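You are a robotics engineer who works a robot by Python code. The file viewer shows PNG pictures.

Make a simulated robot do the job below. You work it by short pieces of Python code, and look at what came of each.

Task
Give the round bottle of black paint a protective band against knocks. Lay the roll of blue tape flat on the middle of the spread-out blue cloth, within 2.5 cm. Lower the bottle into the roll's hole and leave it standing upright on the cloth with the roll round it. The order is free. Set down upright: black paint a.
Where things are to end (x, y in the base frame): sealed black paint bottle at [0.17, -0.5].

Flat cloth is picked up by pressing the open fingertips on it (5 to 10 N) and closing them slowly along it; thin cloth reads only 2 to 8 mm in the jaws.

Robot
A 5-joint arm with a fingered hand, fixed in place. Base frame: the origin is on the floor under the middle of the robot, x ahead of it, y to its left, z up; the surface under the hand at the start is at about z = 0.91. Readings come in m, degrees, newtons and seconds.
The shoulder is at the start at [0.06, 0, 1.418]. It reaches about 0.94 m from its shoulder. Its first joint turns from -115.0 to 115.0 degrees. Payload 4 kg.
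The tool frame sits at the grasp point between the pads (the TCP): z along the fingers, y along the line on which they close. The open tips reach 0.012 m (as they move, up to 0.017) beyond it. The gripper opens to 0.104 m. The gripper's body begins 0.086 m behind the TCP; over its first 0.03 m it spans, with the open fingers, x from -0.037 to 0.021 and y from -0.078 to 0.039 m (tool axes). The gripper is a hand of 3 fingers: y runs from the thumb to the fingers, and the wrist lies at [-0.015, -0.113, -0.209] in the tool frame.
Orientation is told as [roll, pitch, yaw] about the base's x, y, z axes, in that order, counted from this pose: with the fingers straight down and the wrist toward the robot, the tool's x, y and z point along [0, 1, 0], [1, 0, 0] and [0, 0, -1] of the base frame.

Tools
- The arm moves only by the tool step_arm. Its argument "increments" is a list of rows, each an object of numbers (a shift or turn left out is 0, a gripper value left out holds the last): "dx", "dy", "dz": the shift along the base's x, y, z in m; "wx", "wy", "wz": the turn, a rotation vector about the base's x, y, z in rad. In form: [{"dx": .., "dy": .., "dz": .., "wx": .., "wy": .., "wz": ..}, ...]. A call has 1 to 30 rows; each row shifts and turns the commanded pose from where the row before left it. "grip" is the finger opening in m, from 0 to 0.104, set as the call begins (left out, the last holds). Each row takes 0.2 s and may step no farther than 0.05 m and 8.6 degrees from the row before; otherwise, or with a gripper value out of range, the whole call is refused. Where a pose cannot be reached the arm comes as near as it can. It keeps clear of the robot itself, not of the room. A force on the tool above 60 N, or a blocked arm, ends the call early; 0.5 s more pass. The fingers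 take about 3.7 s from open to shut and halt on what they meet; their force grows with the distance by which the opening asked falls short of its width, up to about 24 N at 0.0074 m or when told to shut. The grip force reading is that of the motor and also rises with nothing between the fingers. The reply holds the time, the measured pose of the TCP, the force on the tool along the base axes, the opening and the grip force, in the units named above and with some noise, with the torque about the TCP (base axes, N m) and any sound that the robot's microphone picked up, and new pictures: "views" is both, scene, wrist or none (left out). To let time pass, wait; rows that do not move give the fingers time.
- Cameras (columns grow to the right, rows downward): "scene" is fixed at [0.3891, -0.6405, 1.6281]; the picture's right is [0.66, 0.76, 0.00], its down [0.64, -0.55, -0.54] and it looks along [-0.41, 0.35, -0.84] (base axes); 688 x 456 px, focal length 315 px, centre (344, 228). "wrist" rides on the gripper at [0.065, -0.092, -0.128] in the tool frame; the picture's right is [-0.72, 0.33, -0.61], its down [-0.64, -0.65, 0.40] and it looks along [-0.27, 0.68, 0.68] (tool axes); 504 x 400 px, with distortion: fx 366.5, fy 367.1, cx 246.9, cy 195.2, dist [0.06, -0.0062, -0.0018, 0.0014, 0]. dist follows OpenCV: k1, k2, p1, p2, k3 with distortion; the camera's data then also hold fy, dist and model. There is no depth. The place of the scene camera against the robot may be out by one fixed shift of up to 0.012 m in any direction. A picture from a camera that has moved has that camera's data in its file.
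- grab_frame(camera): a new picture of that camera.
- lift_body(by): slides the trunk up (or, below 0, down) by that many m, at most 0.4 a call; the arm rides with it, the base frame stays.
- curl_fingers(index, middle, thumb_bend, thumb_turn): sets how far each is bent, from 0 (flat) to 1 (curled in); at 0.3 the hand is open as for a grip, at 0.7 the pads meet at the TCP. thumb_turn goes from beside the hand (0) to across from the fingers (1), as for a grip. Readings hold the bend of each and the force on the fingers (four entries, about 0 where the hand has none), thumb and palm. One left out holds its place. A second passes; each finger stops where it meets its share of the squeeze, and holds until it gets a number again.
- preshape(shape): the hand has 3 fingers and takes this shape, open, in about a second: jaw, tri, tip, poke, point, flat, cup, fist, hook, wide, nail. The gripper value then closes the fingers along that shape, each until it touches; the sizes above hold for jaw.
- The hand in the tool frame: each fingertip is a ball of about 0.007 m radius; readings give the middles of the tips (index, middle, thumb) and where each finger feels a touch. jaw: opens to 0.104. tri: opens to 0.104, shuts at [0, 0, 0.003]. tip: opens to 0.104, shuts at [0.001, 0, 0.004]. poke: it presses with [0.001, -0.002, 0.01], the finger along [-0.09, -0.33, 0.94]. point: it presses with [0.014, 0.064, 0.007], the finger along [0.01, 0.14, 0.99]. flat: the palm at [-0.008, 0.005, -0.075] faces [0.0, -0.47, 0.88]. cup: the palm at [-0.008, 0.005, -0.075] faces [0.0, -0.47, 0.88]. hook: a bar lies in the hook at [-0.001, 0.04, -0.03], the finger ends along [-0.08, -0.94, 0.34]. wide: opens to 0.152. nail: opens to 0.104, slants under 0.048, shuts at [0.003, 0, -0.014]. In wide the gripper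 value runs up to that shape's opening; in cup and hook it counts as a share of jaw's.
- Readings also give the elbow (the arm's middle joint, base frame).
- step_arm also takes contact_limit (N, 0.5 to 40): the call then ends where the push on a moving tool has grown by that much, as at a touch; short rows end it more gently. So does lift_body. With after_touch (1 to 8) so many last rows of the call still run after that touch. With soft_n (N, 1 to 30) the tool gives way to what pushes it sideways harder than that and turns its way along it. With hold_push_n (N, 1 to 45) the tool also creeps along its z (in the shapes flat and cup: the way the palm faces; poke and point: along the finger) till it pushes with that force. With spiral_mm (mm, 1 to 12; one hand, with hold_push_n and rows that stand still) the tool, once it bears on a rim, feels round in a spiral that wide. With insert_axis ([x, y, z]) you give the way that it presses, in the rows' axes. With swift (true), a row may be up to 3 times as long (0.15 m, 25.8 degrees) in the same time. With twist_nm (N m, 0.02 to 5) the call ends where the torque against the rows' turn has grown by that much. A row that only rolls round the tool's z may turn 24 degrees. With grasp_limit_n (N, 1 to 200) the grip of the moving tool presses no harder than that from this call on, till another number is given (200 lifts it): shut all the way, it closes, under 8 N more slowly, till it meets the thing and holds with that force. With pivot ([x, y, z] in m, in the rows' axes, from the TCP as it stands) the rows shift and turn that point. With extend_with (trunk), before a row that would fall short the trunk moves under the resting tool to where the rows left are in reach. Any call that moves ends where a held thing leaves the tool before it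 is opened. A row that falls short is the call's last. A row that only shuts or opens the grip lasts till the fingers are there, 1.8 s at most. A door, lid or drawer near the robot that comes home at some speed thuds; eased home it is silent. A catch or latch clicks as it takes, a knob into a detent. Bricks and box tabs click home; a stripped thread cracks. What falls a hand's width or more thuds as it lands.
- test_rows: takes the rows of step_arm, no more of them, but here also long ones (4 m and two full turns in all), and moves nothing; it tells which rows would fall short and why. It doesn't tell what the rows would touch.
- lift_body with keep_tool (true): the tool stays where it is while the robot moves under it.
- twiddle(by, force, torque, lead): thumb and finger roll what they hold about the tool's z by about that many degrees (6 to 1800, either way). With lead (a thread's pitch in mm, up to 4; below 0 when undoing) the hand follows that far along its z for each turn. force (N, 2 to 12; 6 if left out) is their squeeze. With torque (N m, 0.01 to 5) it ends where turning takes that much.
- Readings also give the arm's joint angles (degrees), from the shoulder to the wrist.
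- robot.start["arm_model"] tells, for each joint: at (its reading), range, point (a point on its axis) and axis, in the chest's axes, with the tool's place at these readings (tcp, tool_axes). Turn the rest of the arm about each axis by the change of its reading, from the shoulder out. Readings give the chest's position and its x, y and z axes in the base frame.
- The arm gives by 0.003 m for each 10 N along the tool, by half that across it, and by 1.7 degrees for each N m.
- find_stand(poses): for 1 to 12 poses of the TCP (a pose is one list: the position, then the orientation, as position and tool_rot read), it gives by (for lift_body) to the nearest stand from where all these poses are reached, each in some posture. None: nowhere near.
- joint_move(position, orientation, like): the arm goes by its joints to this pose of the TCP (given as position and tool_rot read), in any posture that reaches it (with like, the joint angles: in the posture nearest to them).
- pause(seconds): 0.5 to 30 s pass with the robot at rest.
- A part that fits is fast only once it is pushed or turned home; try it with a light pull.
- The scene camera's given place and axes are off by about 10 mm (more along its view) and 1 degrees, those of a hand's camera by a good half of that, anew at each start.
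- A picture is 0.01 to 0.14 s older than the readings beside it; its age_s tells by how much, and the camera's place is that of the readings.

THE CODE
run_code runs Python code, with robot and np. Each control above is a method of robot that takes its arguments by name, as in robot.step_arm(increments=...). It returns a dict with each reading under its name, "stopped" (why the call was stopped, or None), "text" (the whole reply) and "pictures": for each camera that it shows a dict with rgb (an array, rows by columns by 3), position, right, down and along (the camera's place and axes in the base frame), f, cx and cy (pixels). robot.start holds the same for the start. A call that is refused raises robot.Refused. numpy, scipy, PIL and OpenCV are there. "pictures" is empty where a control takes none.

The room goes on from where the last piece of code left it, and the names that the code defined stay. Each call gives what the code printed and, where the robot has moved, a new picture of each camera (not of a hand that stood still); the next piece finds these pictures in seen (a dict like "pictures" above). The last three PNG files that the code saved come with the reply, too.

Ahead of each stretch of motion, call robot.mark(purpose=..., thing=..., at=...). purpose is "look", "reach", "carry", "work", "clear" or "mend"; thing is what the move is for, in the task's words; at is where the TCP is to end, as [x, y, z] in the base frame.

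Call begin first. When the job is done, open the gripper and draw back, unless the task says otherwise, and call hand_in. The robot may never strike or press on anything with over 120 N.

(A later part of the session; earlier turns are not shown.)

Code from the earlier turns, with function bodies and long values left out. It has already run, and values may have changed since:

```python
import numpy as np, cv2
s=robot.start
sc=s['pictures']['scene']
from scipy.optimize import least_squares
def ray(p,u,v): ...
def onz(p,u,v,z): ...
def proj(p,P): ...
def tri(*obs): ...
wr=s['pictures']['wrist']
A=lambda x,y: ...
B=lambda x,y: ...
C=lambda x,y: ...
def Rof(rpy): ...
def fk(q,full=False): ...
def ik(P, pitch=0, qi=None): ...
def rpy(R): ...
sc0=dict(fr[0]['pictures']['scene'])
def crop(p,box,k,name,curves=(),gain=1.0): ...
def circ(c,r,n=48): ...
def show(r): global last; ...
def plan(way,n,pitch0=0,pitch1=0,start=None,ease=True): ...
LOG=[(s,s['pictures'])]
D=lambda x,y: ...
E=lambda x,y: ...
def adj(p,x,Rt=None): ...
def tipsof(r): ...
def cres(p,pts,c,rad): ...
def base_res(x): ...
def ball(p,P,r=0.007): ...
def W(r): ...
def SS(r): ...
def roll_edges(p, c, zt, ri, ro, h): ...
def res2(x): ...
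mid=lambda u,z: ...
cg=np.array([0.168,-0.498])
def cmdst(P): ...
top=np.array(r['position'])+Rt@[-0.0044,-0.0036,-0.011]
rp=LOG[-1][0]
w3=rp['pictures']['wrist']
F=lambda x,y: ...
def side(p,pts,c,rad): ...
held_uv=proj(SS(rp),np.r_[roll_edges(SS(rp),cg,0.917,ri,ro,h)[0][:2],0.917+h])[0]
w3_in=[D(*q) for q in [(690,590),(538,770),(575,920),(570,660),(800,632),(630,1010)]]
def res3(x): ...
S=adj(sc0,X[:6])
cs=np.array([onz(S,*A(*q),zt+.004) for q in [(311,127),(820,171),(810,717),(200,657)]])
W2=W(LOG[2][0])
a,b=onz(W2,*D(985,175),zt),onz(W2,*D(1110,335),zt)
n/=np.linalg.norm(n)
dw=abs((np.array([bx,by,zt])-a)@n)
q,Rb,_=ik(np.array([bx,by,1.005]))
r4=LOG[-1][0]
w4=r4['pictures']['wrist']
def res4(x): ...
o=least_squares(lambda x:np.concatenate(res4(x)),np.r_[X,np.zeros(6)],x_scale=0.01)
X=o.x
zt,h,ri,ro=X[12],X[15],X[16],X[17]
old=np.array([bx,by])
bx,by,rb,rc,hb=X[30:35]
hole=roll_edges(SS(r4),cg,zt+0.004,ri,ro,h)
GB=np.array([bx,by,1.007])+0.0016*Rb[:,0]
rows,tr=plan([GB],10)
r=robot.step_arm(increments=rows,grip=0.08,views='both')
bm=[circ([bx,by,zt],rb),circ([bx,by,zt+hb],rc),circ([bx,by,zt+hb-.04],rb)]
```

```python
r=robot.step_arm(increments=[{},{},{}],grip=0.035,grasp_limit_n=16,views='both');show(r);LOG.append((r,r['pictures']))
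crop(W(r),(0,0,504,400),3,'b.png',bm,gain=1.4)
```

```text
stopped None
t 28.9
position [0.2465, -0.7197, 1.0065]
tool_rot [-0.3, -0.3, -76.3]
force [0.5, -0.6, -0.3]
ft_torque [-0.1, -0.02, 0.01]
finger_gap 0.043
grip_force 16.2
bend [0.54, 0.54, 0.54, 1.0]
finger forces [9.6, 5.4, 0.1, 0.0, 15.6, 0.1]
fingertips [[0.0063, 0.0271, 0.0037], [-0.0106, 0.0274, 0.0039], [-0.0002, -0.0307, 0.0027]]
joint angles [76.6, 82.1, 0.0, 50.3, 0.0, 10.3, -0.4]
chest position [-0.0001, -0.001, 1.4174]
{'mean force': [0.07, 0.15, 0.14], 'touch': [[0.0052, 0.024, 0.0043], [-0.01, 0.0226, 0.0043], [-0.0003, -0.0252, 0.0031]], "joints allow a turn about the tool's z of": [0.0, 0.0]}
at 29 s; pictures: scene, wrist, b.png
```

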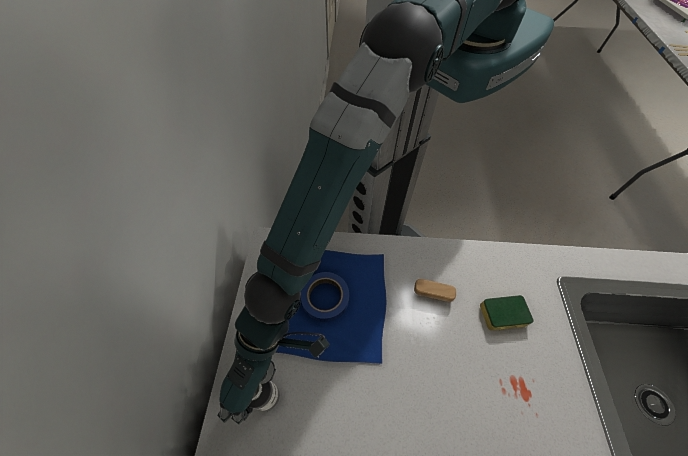

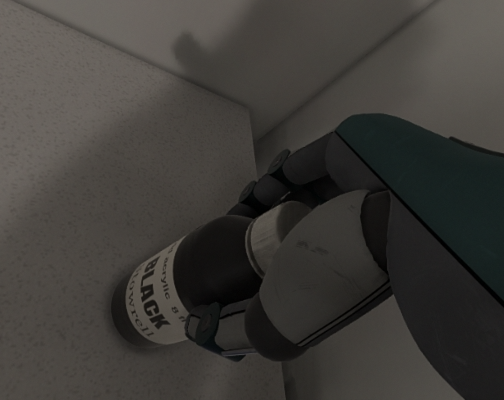

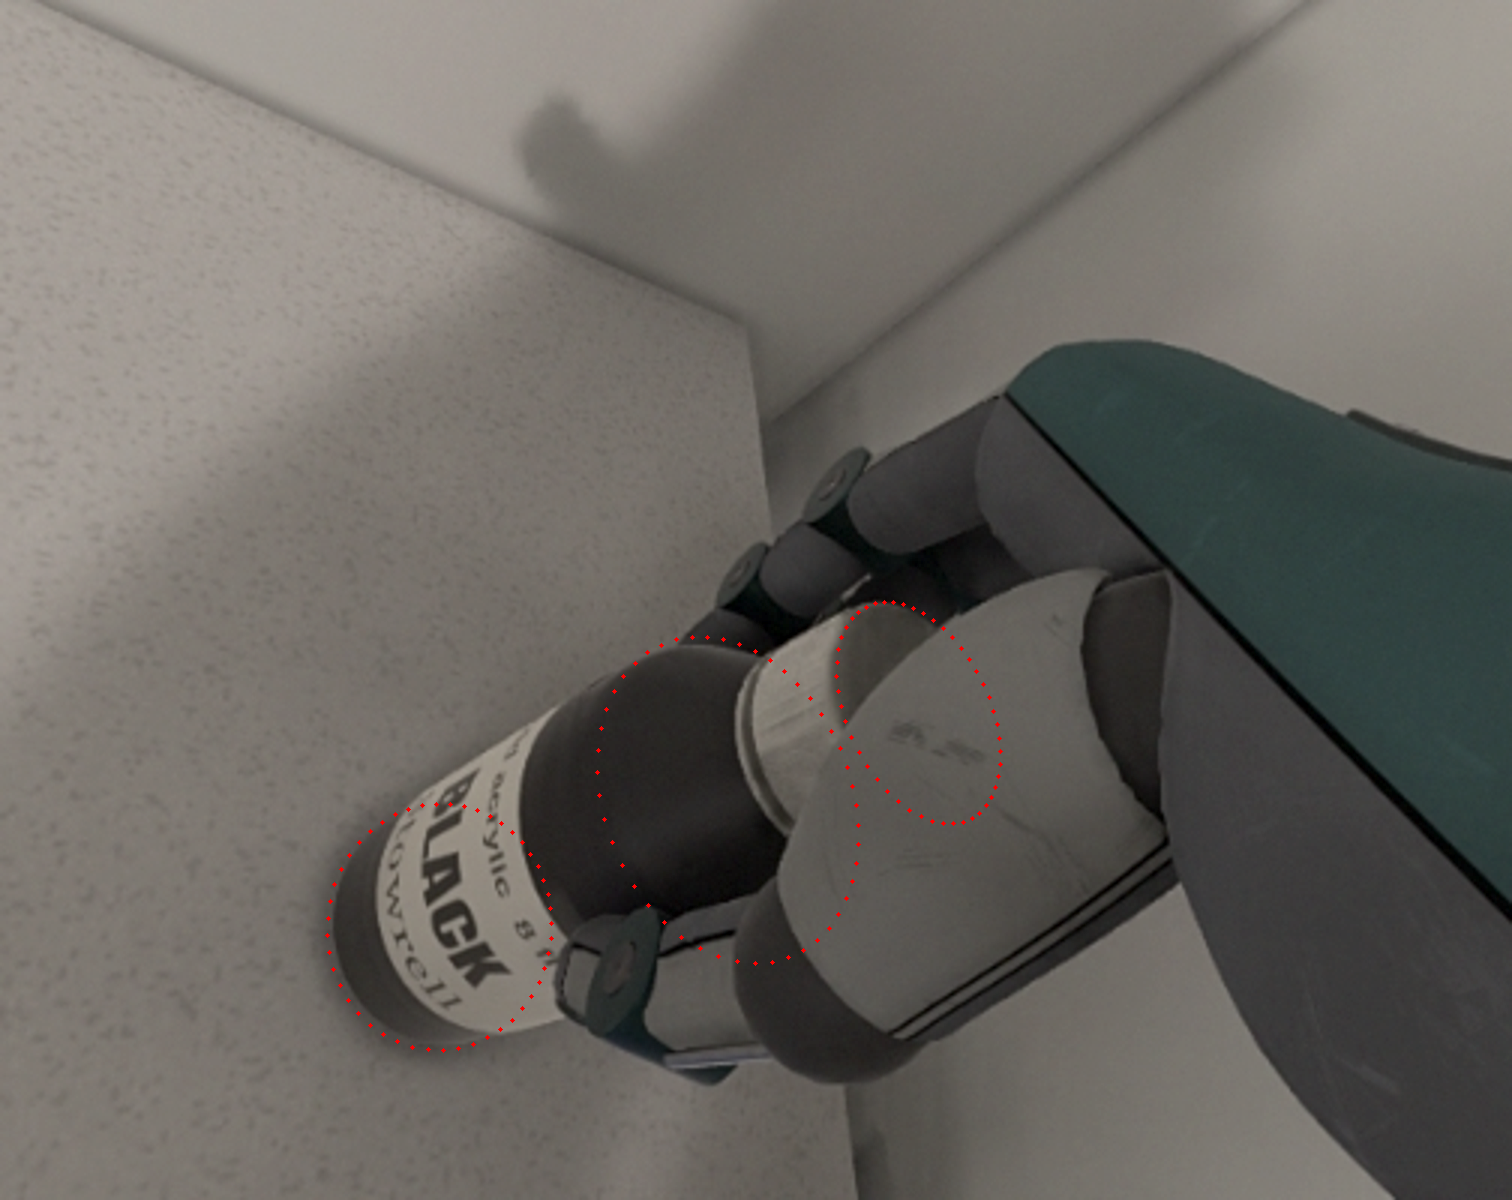

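```python
hc=np.array([0.1645,-0.4985]);q,Rg,_=ik(np.r_[hc,1.01]);G=np.r_[hc,1.011]+Rg@[0.0017,0.0008,0]
robot.mark(purpose='carry',thing='bottle of black paint',at=G.tolist())
H=np.r_[G[:2],1.053]
rows,tr=plan([[0.2455,-0.717,1.03],[0.233,-0.68,1.06],[0.195,-0.575,1.07],[G[0]+0.005,G[1]-0.014,1.064],H],17)
r=robot.step_arm(increments=rows,views='both');show(r);LOG.append((r,r['pictures']))
def held(r):
    Rt=Rof(r['tool_rot']);P=np.array(r['position'])
    return [circ(P+Rt@[-0.0017,-0.0012,z],rr) for z,rr in((0.0955,rb),(-0.0085,rb),(-0.0486,rc))]
crop(W(r),(0,0,504,400),3,'b.png',held(r)+[circ(np.r_[hc,0.939],ri)],gain=1.6)
crop(SS(r),(250,220,400,380),7,'a.png',held(r)[:1]+[circ(np.r_[hc,0.939],ri)],gain=1.6)
```

```text
stopped None
t 32.7
position [0.166, -0.498, 1.0519]
tool_rot [0.3, 0.2, -80.1]
force [1.4, 0.0, -2.8]
ft_torque [0.01, -0.02, 0.0]
finger_gap 0.0426
grip_force 16.1
bend [0.54, 0.54, 0.54, 1.0]
finger forces [9.8, 5.4, 0.0, 0.0, 15.6, 0.0]
fingertips [[0.0063, 0.0271, 0.0037], [-0.0106, 0.0274, 0.0039], [-0.0002, -0.0307, 0.0027]]
joint angles [79.7, 51.2, 0.0, 117.2, 0.0, -25.4, 0.4]
chest position [-0.0001, -0.0012, 1.4174]
{'touch': [[0.0055, 0.0237, 0.0045], [-0.0105, 0.0233, 0.0036], [-0.001, -0.026, 0.003]], "joints allow a turn about the tool's z of": [0.0, 0.0]}
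at 33 s; pictures: scene, wrist, b.png, a.png
```

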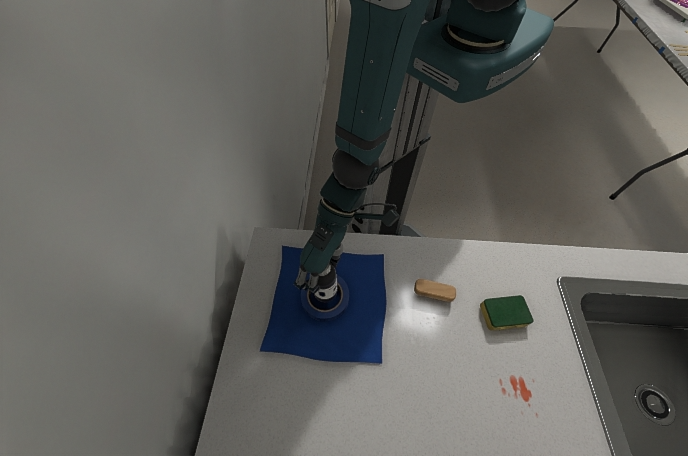

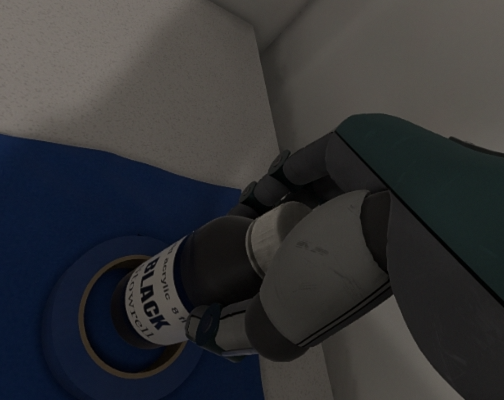

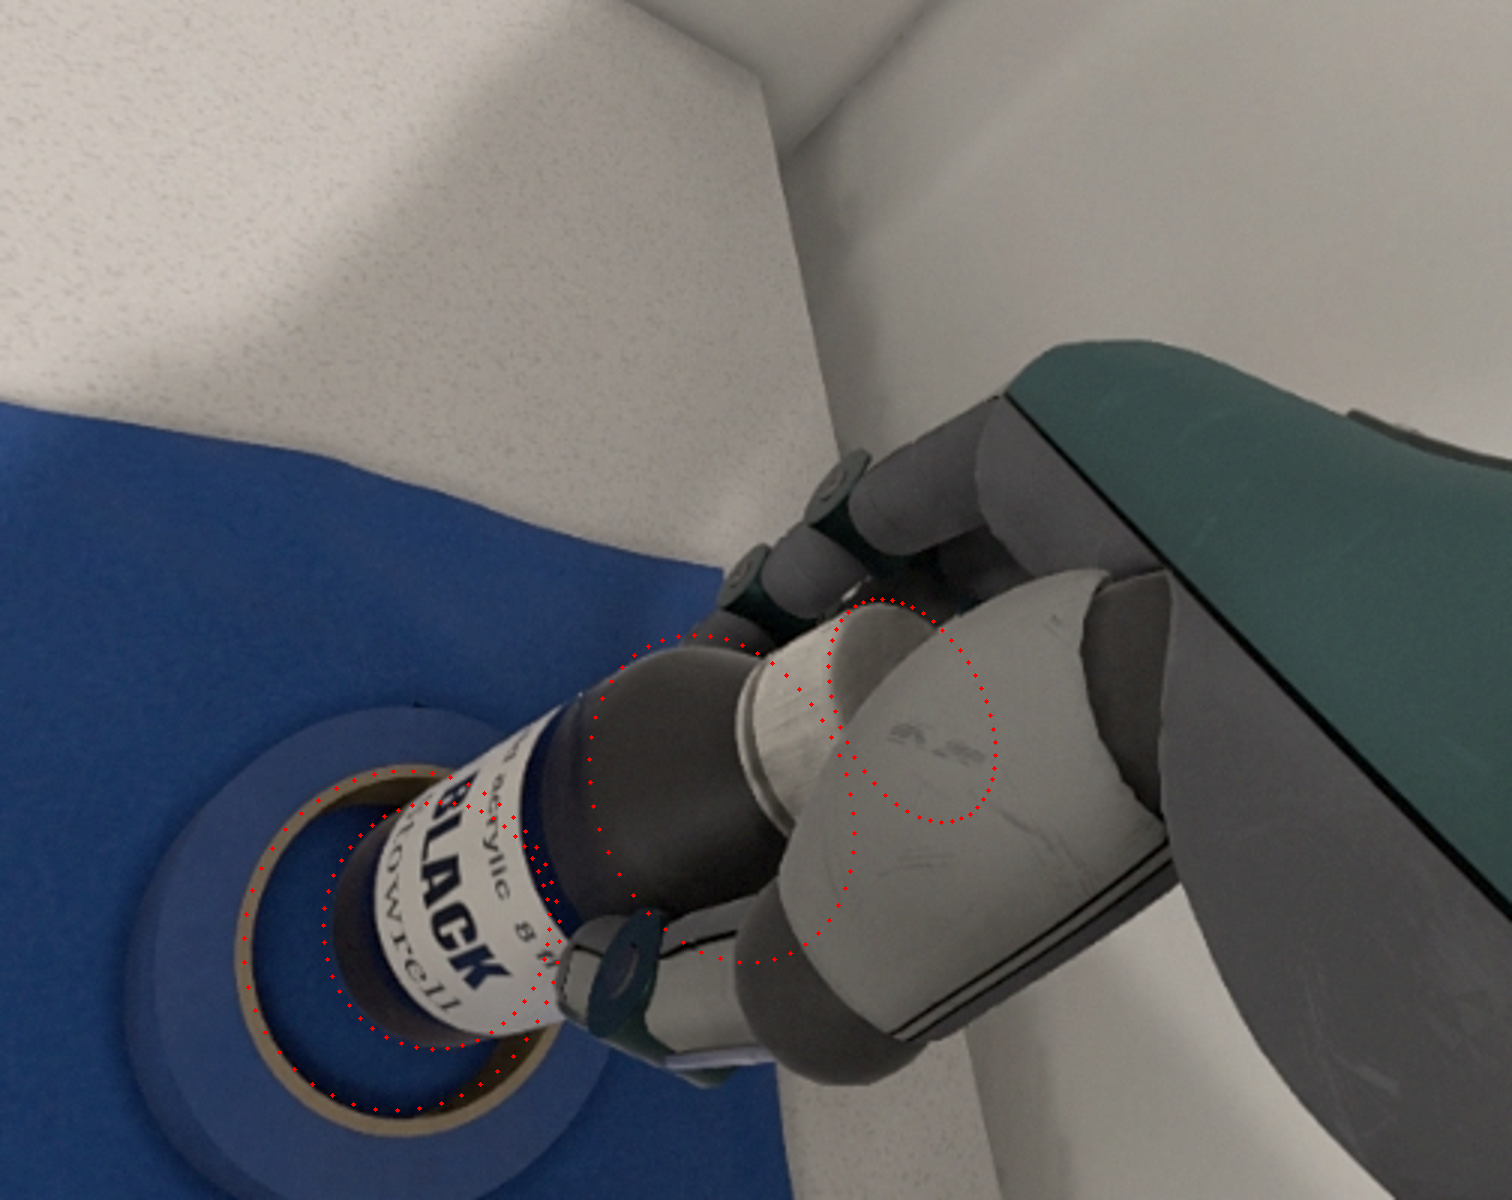

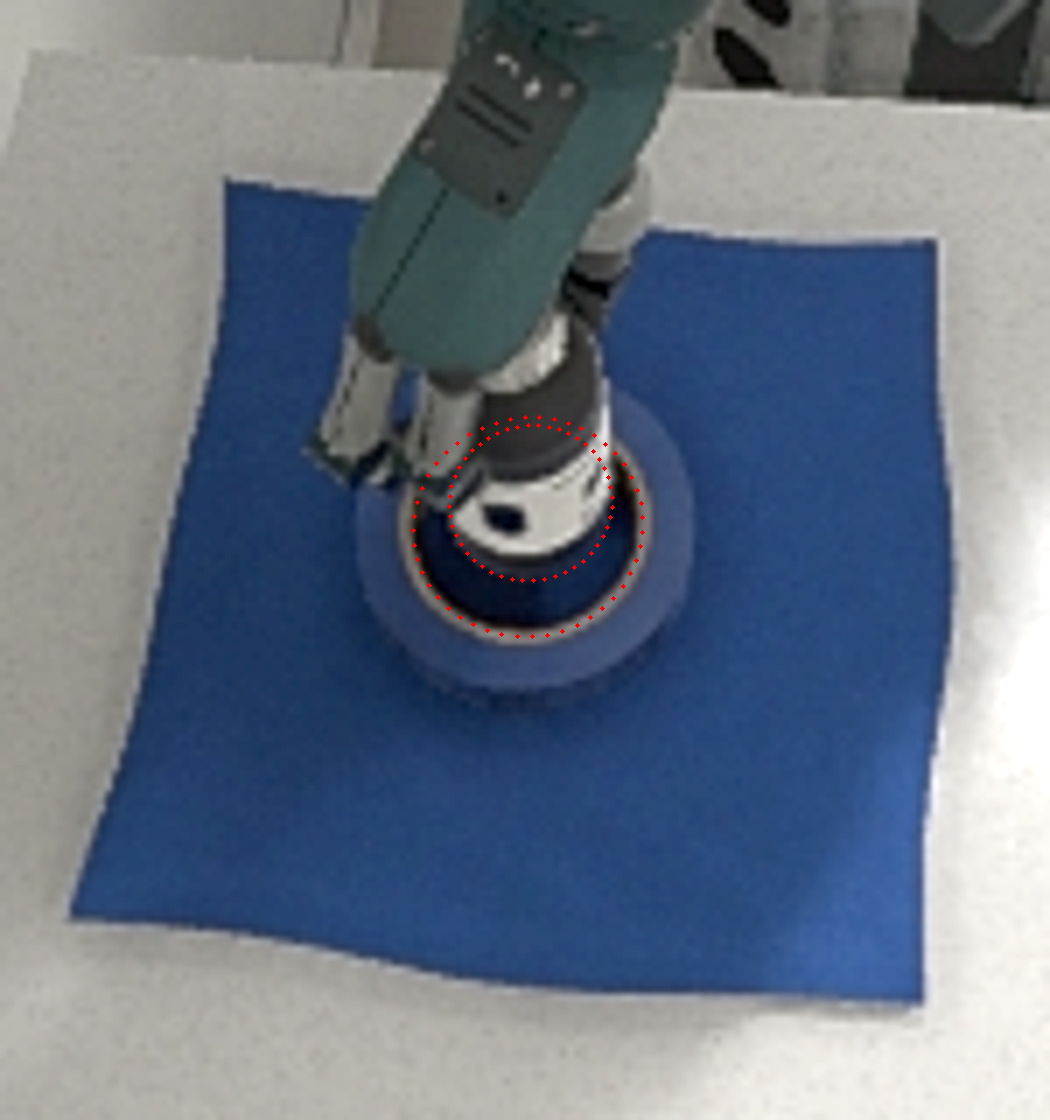

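```python
rows=[{'dz':-0.005,'dx':-0.00008,'dy':0.00008}]*7+[{'dz':-0.0015}]*9
r=robot.step_arm(increments=rows,contact_limit=4.5,views='both');show(r);LOG.append((r,r['pictures']))
crop(W(r),(0,0,504,400),3,'b.png',held(r),gain=1.6)
crop(SS(r),(250,220,400,380),7,'a.png',gain=1.6)
```

```text
stopped stopped in row 15: the force on the tool changed by as much as was asked; the commanded pose now lies on the row's line, as far along as the tool got
t 36.3
position [0.1667, -0.4986, 1.01]
tool_rot [0.2, 0.2, -80.1]
force [-0.4, 0.5, -1.0]
ft_torque [0.01, -0.01, 0.01]
finger_gap 0.0426
grip_force 16.0
bend [0.54, 0.54, 0.54, 1.0]
finger forces [9.9, 5.4, 0.2, 0.1, 15.7, 0.1]
fingertips [[0.0063, 0.0271, 0.0037], [-0.0106, 0.0274, 0.0039], [-0.0002, -0.0307, 0.0027]]
joint angles [79.7, 58.2, 0.0, 113.5, 0.0, -28.5, 0.4]
chest position [-0.0001, -0.0008, 1.4174]
{'touch': [[0.005, 0.0239, 0.0031], [-0.0102, 0.0227, 0.0042], [-0.0008, -0.0264, 0.0033]], "joints allow a turn about the tool's z of": [0.0, 0.0], 'stopped in row 15': "the force on the tool changed by as much as was asked; the commanded pose now lies on the row's line, as far along as the tool got"}
at 36 s; pictures: scene, wrist, b.png, a.png
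```

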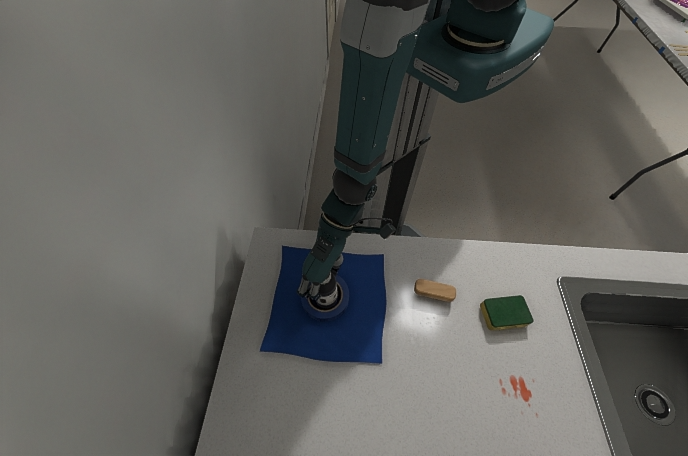

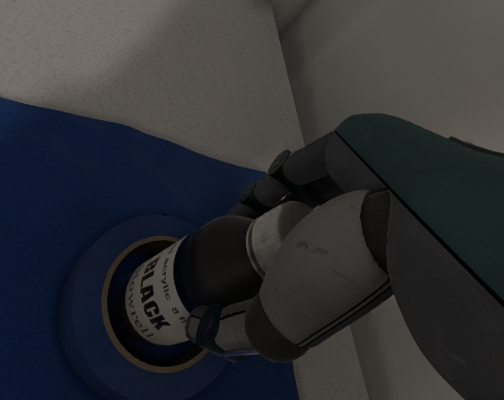

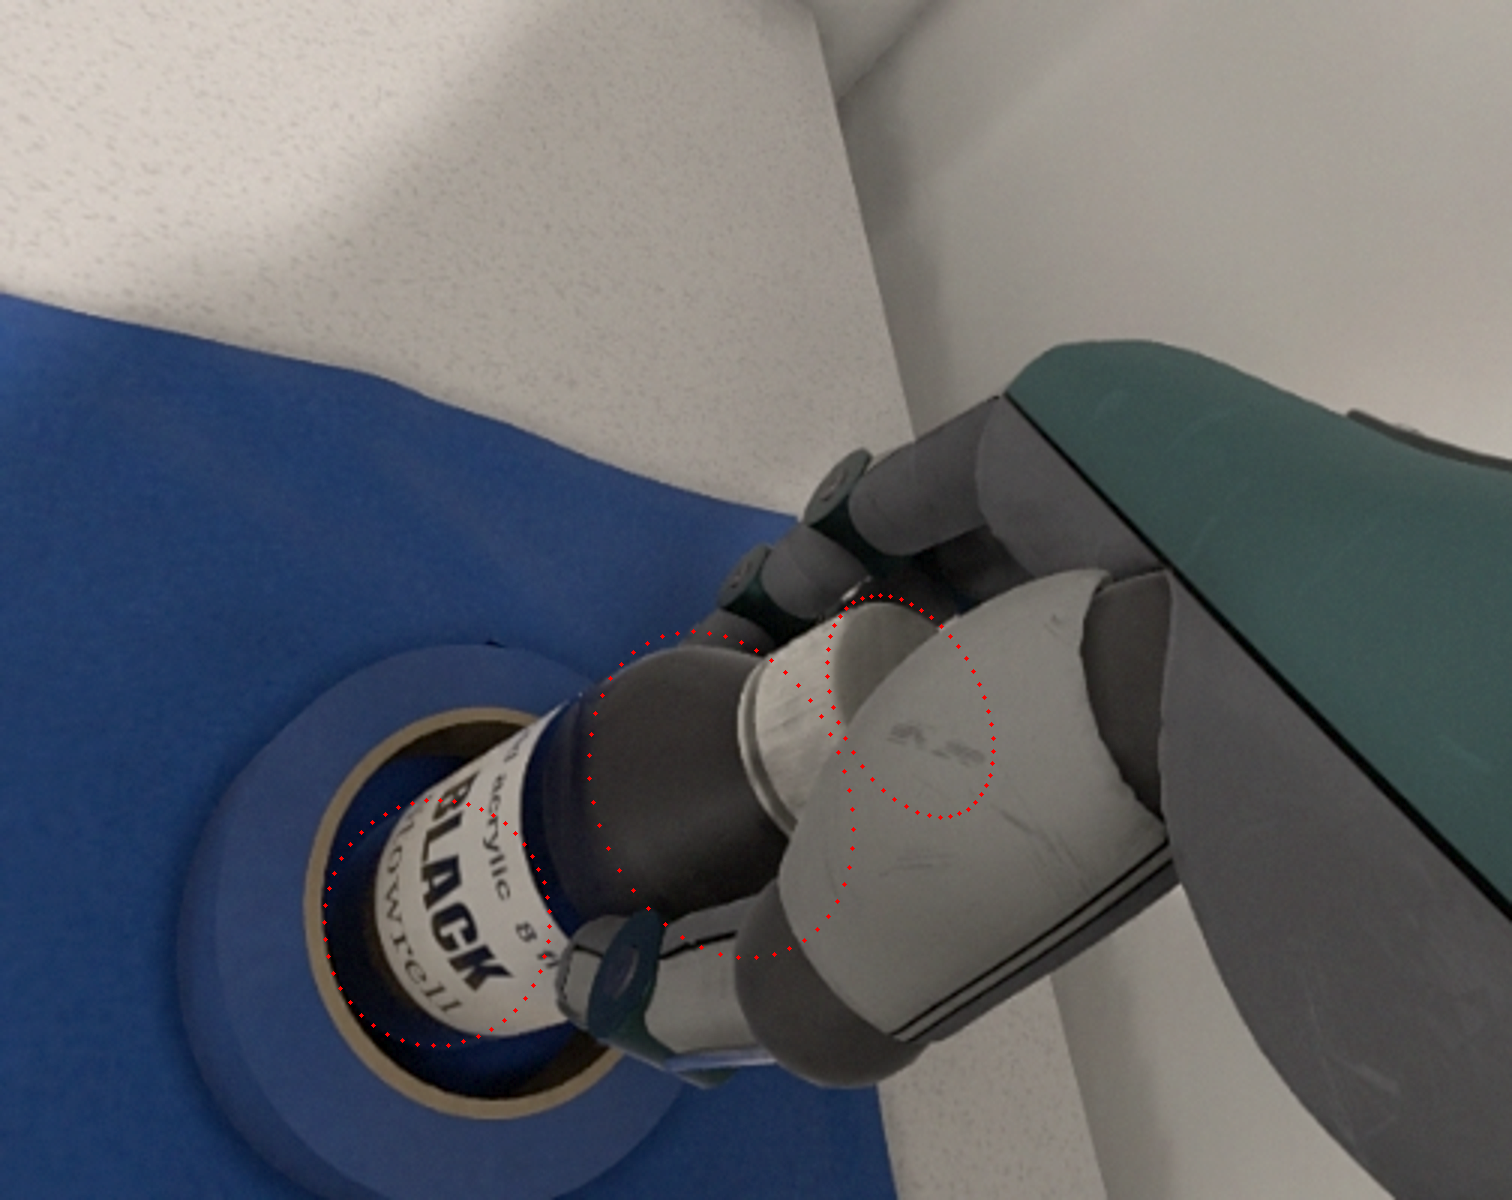

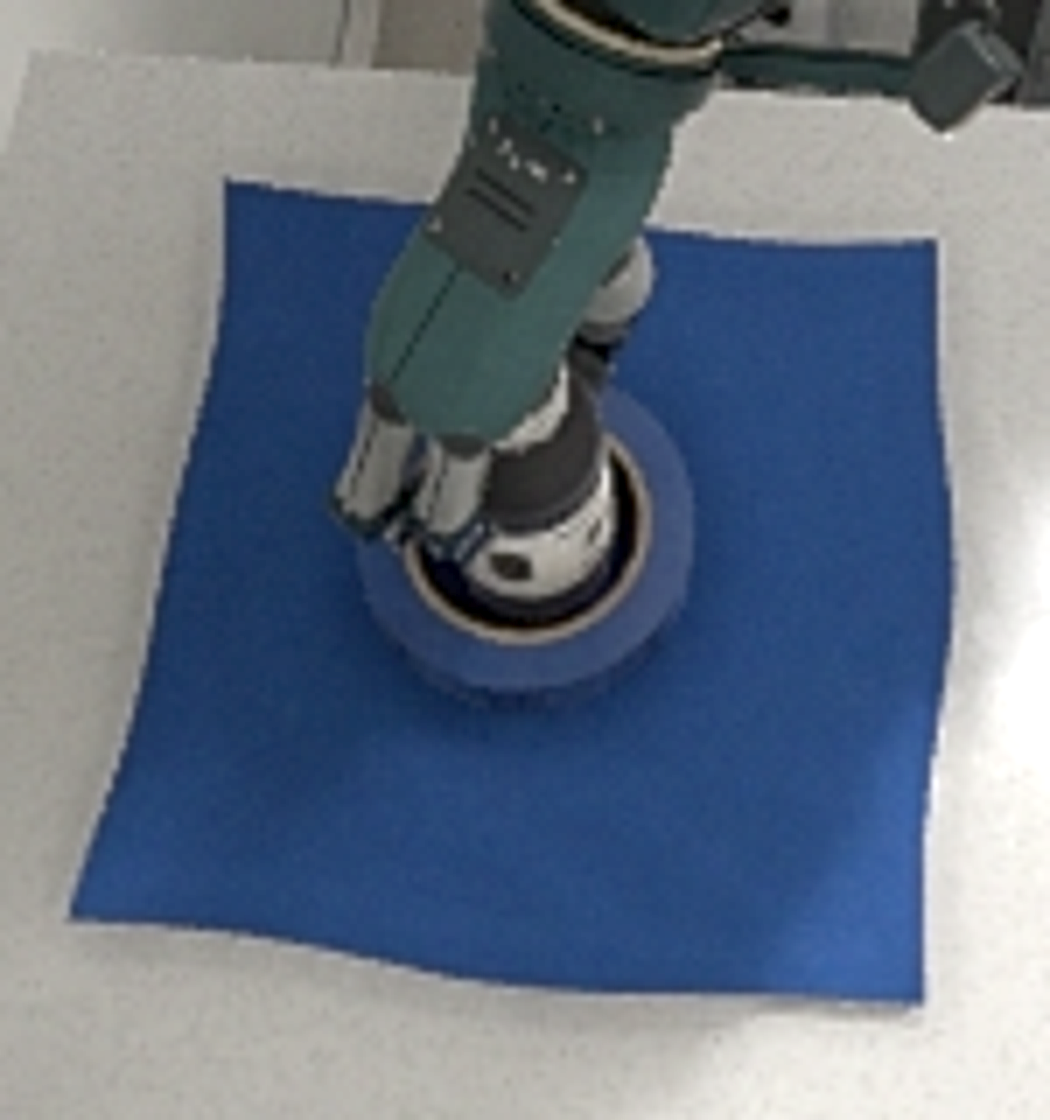

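```python
END=[0.163,-0.48,1.135]
robot.mark(purpose='clear',thing='bottle of black paint',at=END)
r=robot.step_arm(increments=[{}],grip=0.085);show(r)
if r['finger_gap']>0.07 and max(r['finger forces'])<0.6:
    rows,tr=plan([[0.1667,-0.4986,1.075],END],9)
    r=robot.step_arm(increments=rows,grip=0.104,views='both');show(r)
fr=[robot.grab_frame(camera='scene') for i in range(4)]
Sf=SS(fr[0]);Sf['rgb']=np.mean([f['pictures']['scene']['rgb'] for f in fr],0).astype(np.uint8)
cs=np.array([onz(Sf,*A(*q),zt+.004) for q in [(311,127),(820,171),(810,717),(200,657)]]);print('cloth middle',cs.mean(0),'roll',hole[0][:2],np.linalg.norm(cs.mean(0)[:2]-hole[0][:2]))
b=[0.1647,-0.4975];m=[circ(b+[0.9145],rb),circ(b+[0.9145+hb],rc),circ(np.r_[hole[0][:2],0.9386],ri)]
crop(Sf,(250,220,400,380),7,'a.png',m+[cs],gain=1.6)
crop(W(r),(0,0,504,400),3,'b.png',m,gain=1.6)
```

```text
stopped None
t 37.6
position [0.1661, -0.4981, 1.0088]
tool_rot [0.2, 0.2, -80.1]
force [-0.3, -0.6, -0.1]
ft_torque [-0.04, 0.02, -0.03]
finger_gap 0.0844
grip_force 0.0
bend [0.37, 0.37, 0.38, 0.98]
finger forces [0.0, 0.0, 0.0, 0.1, 0.1, 0.0]
fingertips [[0.0062, 0.05, 0.0041], [-0.0115, 0.0487, 0.0049], [0.0004, -0.0498, 0.0034]]
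joint angles [79.8, 58.2, 0.0, 113.6, 0.0, -28.7, 0.3]
chest position [-0.0001, -0.0009, 1.4174]
{'mean force': [0.21, 0.04, 0.39], "joints allow a turn about the tool's z of": [0.0, 0.0]}
stopped None
t 39.9
position [0.1623, -0.4805, 1.1352]
tool_rot [-0.1, -0.2, -79.6]
force [1.5, -0.2, 0.3]
ft_torque [0.02, 0.0, 0.01]
finger_gap 0.1046
grip_force 0.1
bend [0.3, 0.3, 0.33, 0.97]
finger forces [0.1, 0.1, 0.1, 0.1, 0.0, 0.0]
fingertips [[0.0049, 0.0582, 0.0029], [-0.011, 0.0593, 0.0042], [-0.0003, -0.0585, 0.0023]]
joint angles [79.7, 36.0, 0.0, 125.7, 0.0, -18.9, -0.2]
chest position [0.0, -0.0009, 1.4174]
{"joints allow a turn about the tool's z of": [0.0, 0.0]}
cloth middle [ 0.1667 -0.4961  0.915 ] roll [ 0.1628 -0.4983] 0.004478774052416608
at 40 s; pictures: scene, wrist, a.png, b.png
```

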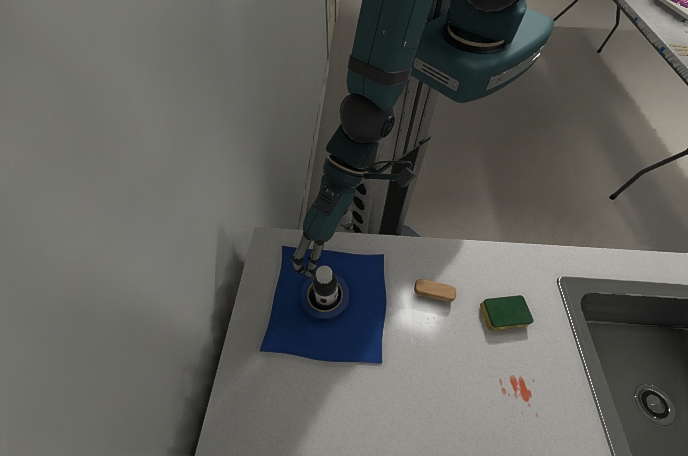

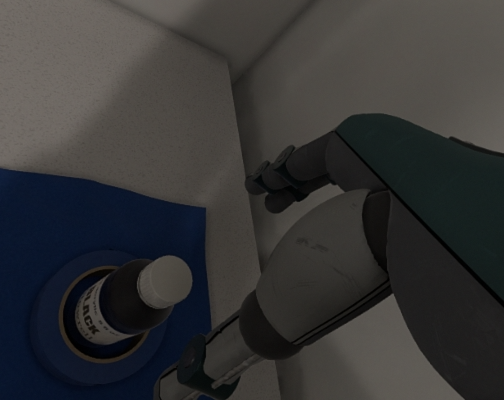

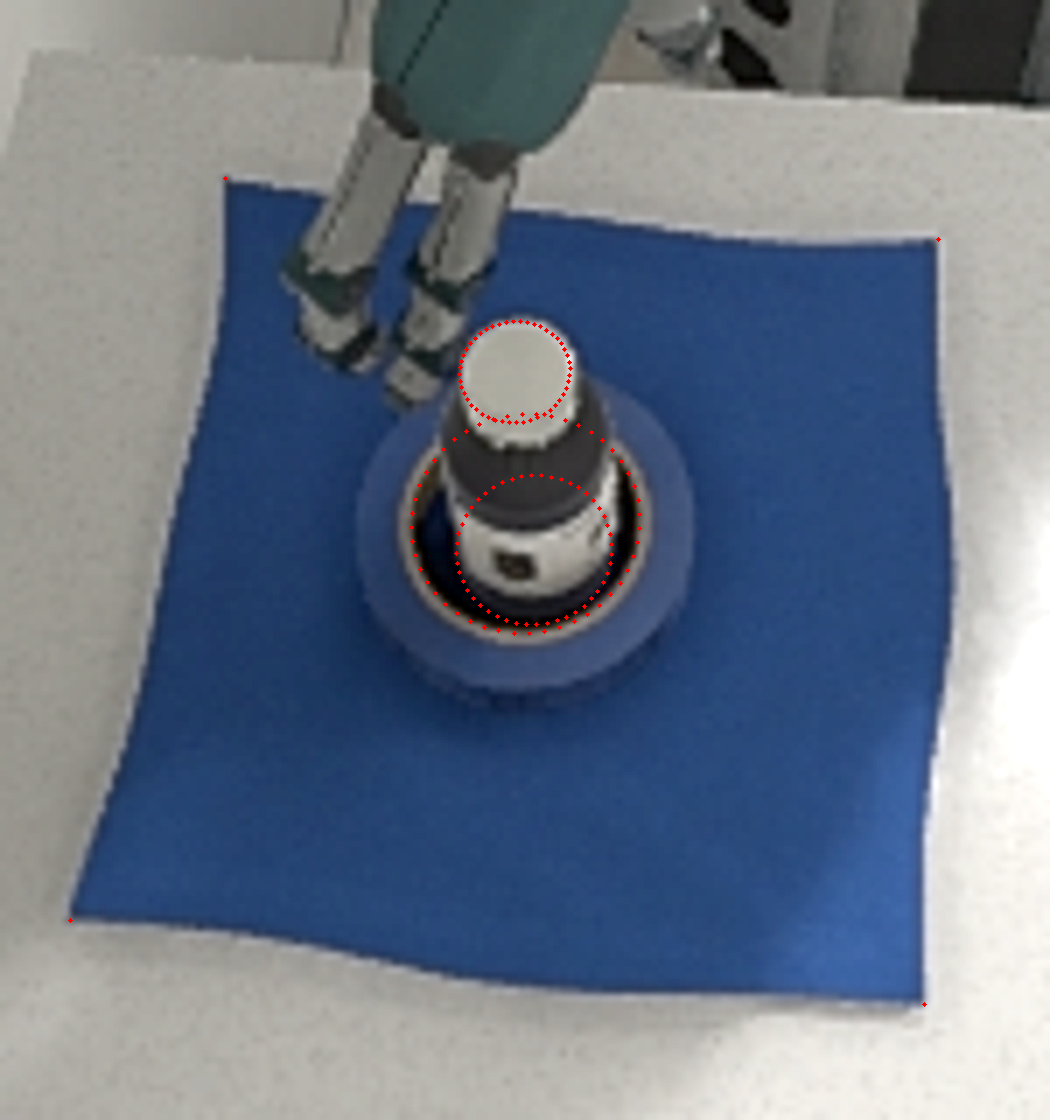

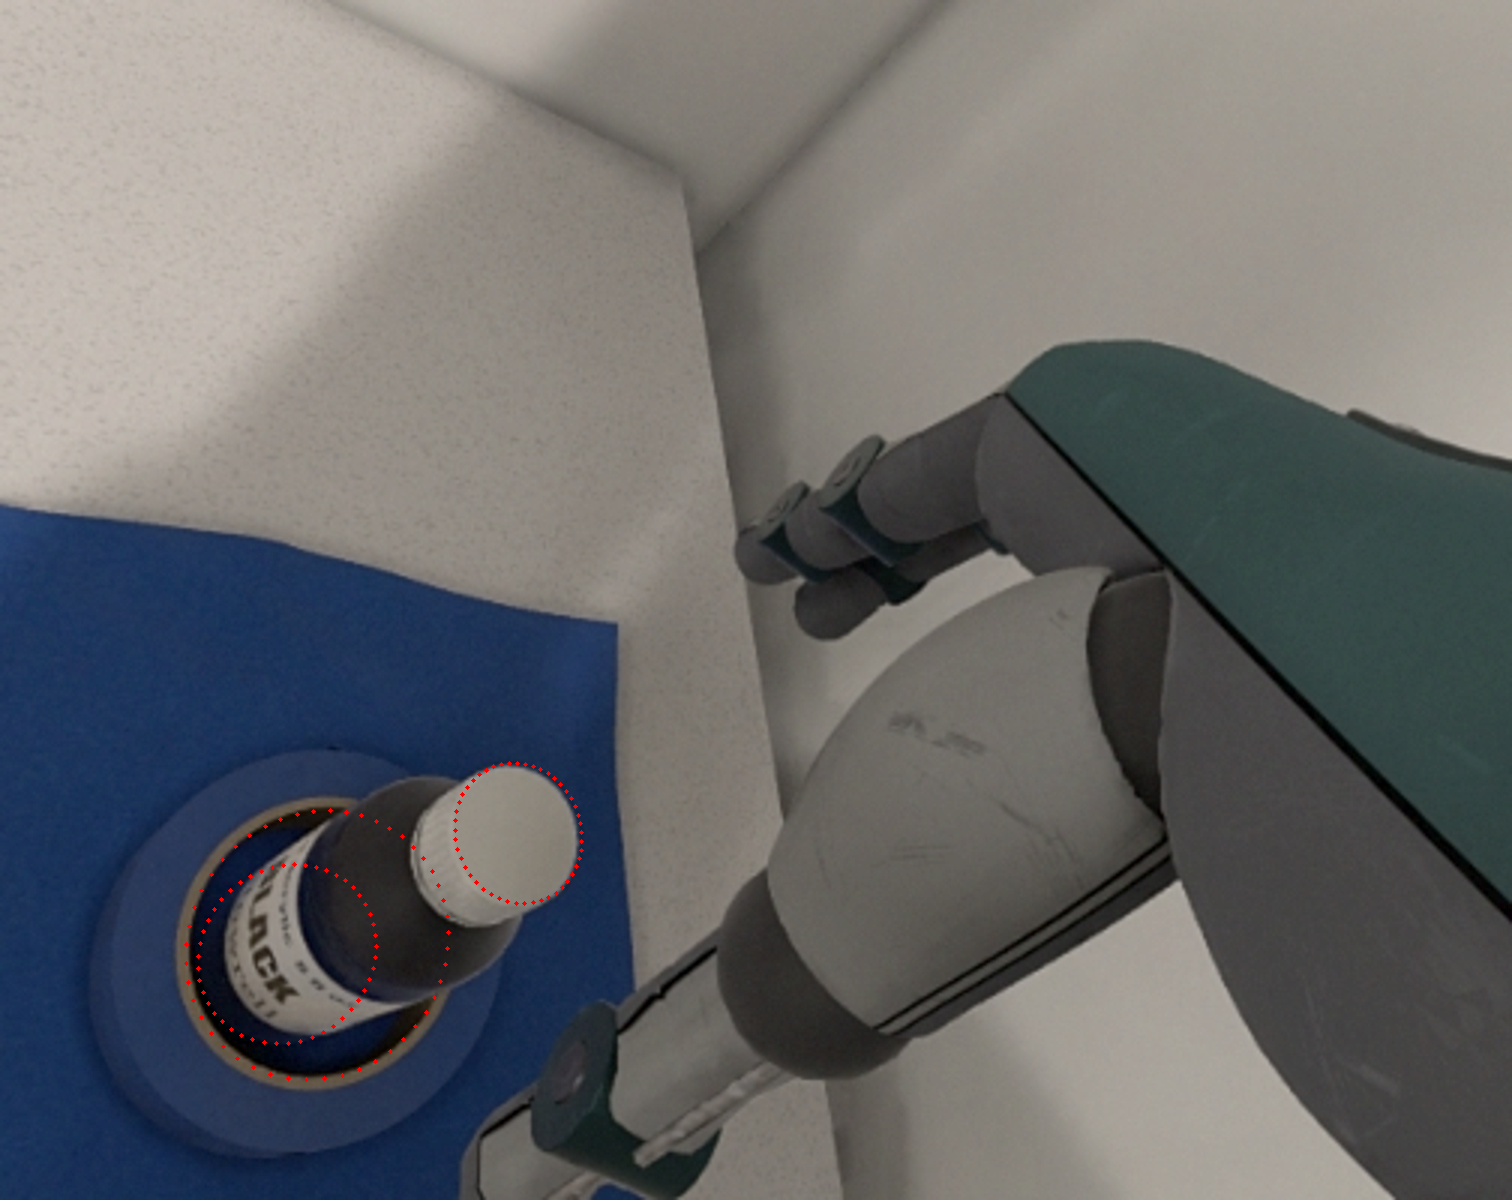

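Request:
hand_in()

```text
Handed in.
```

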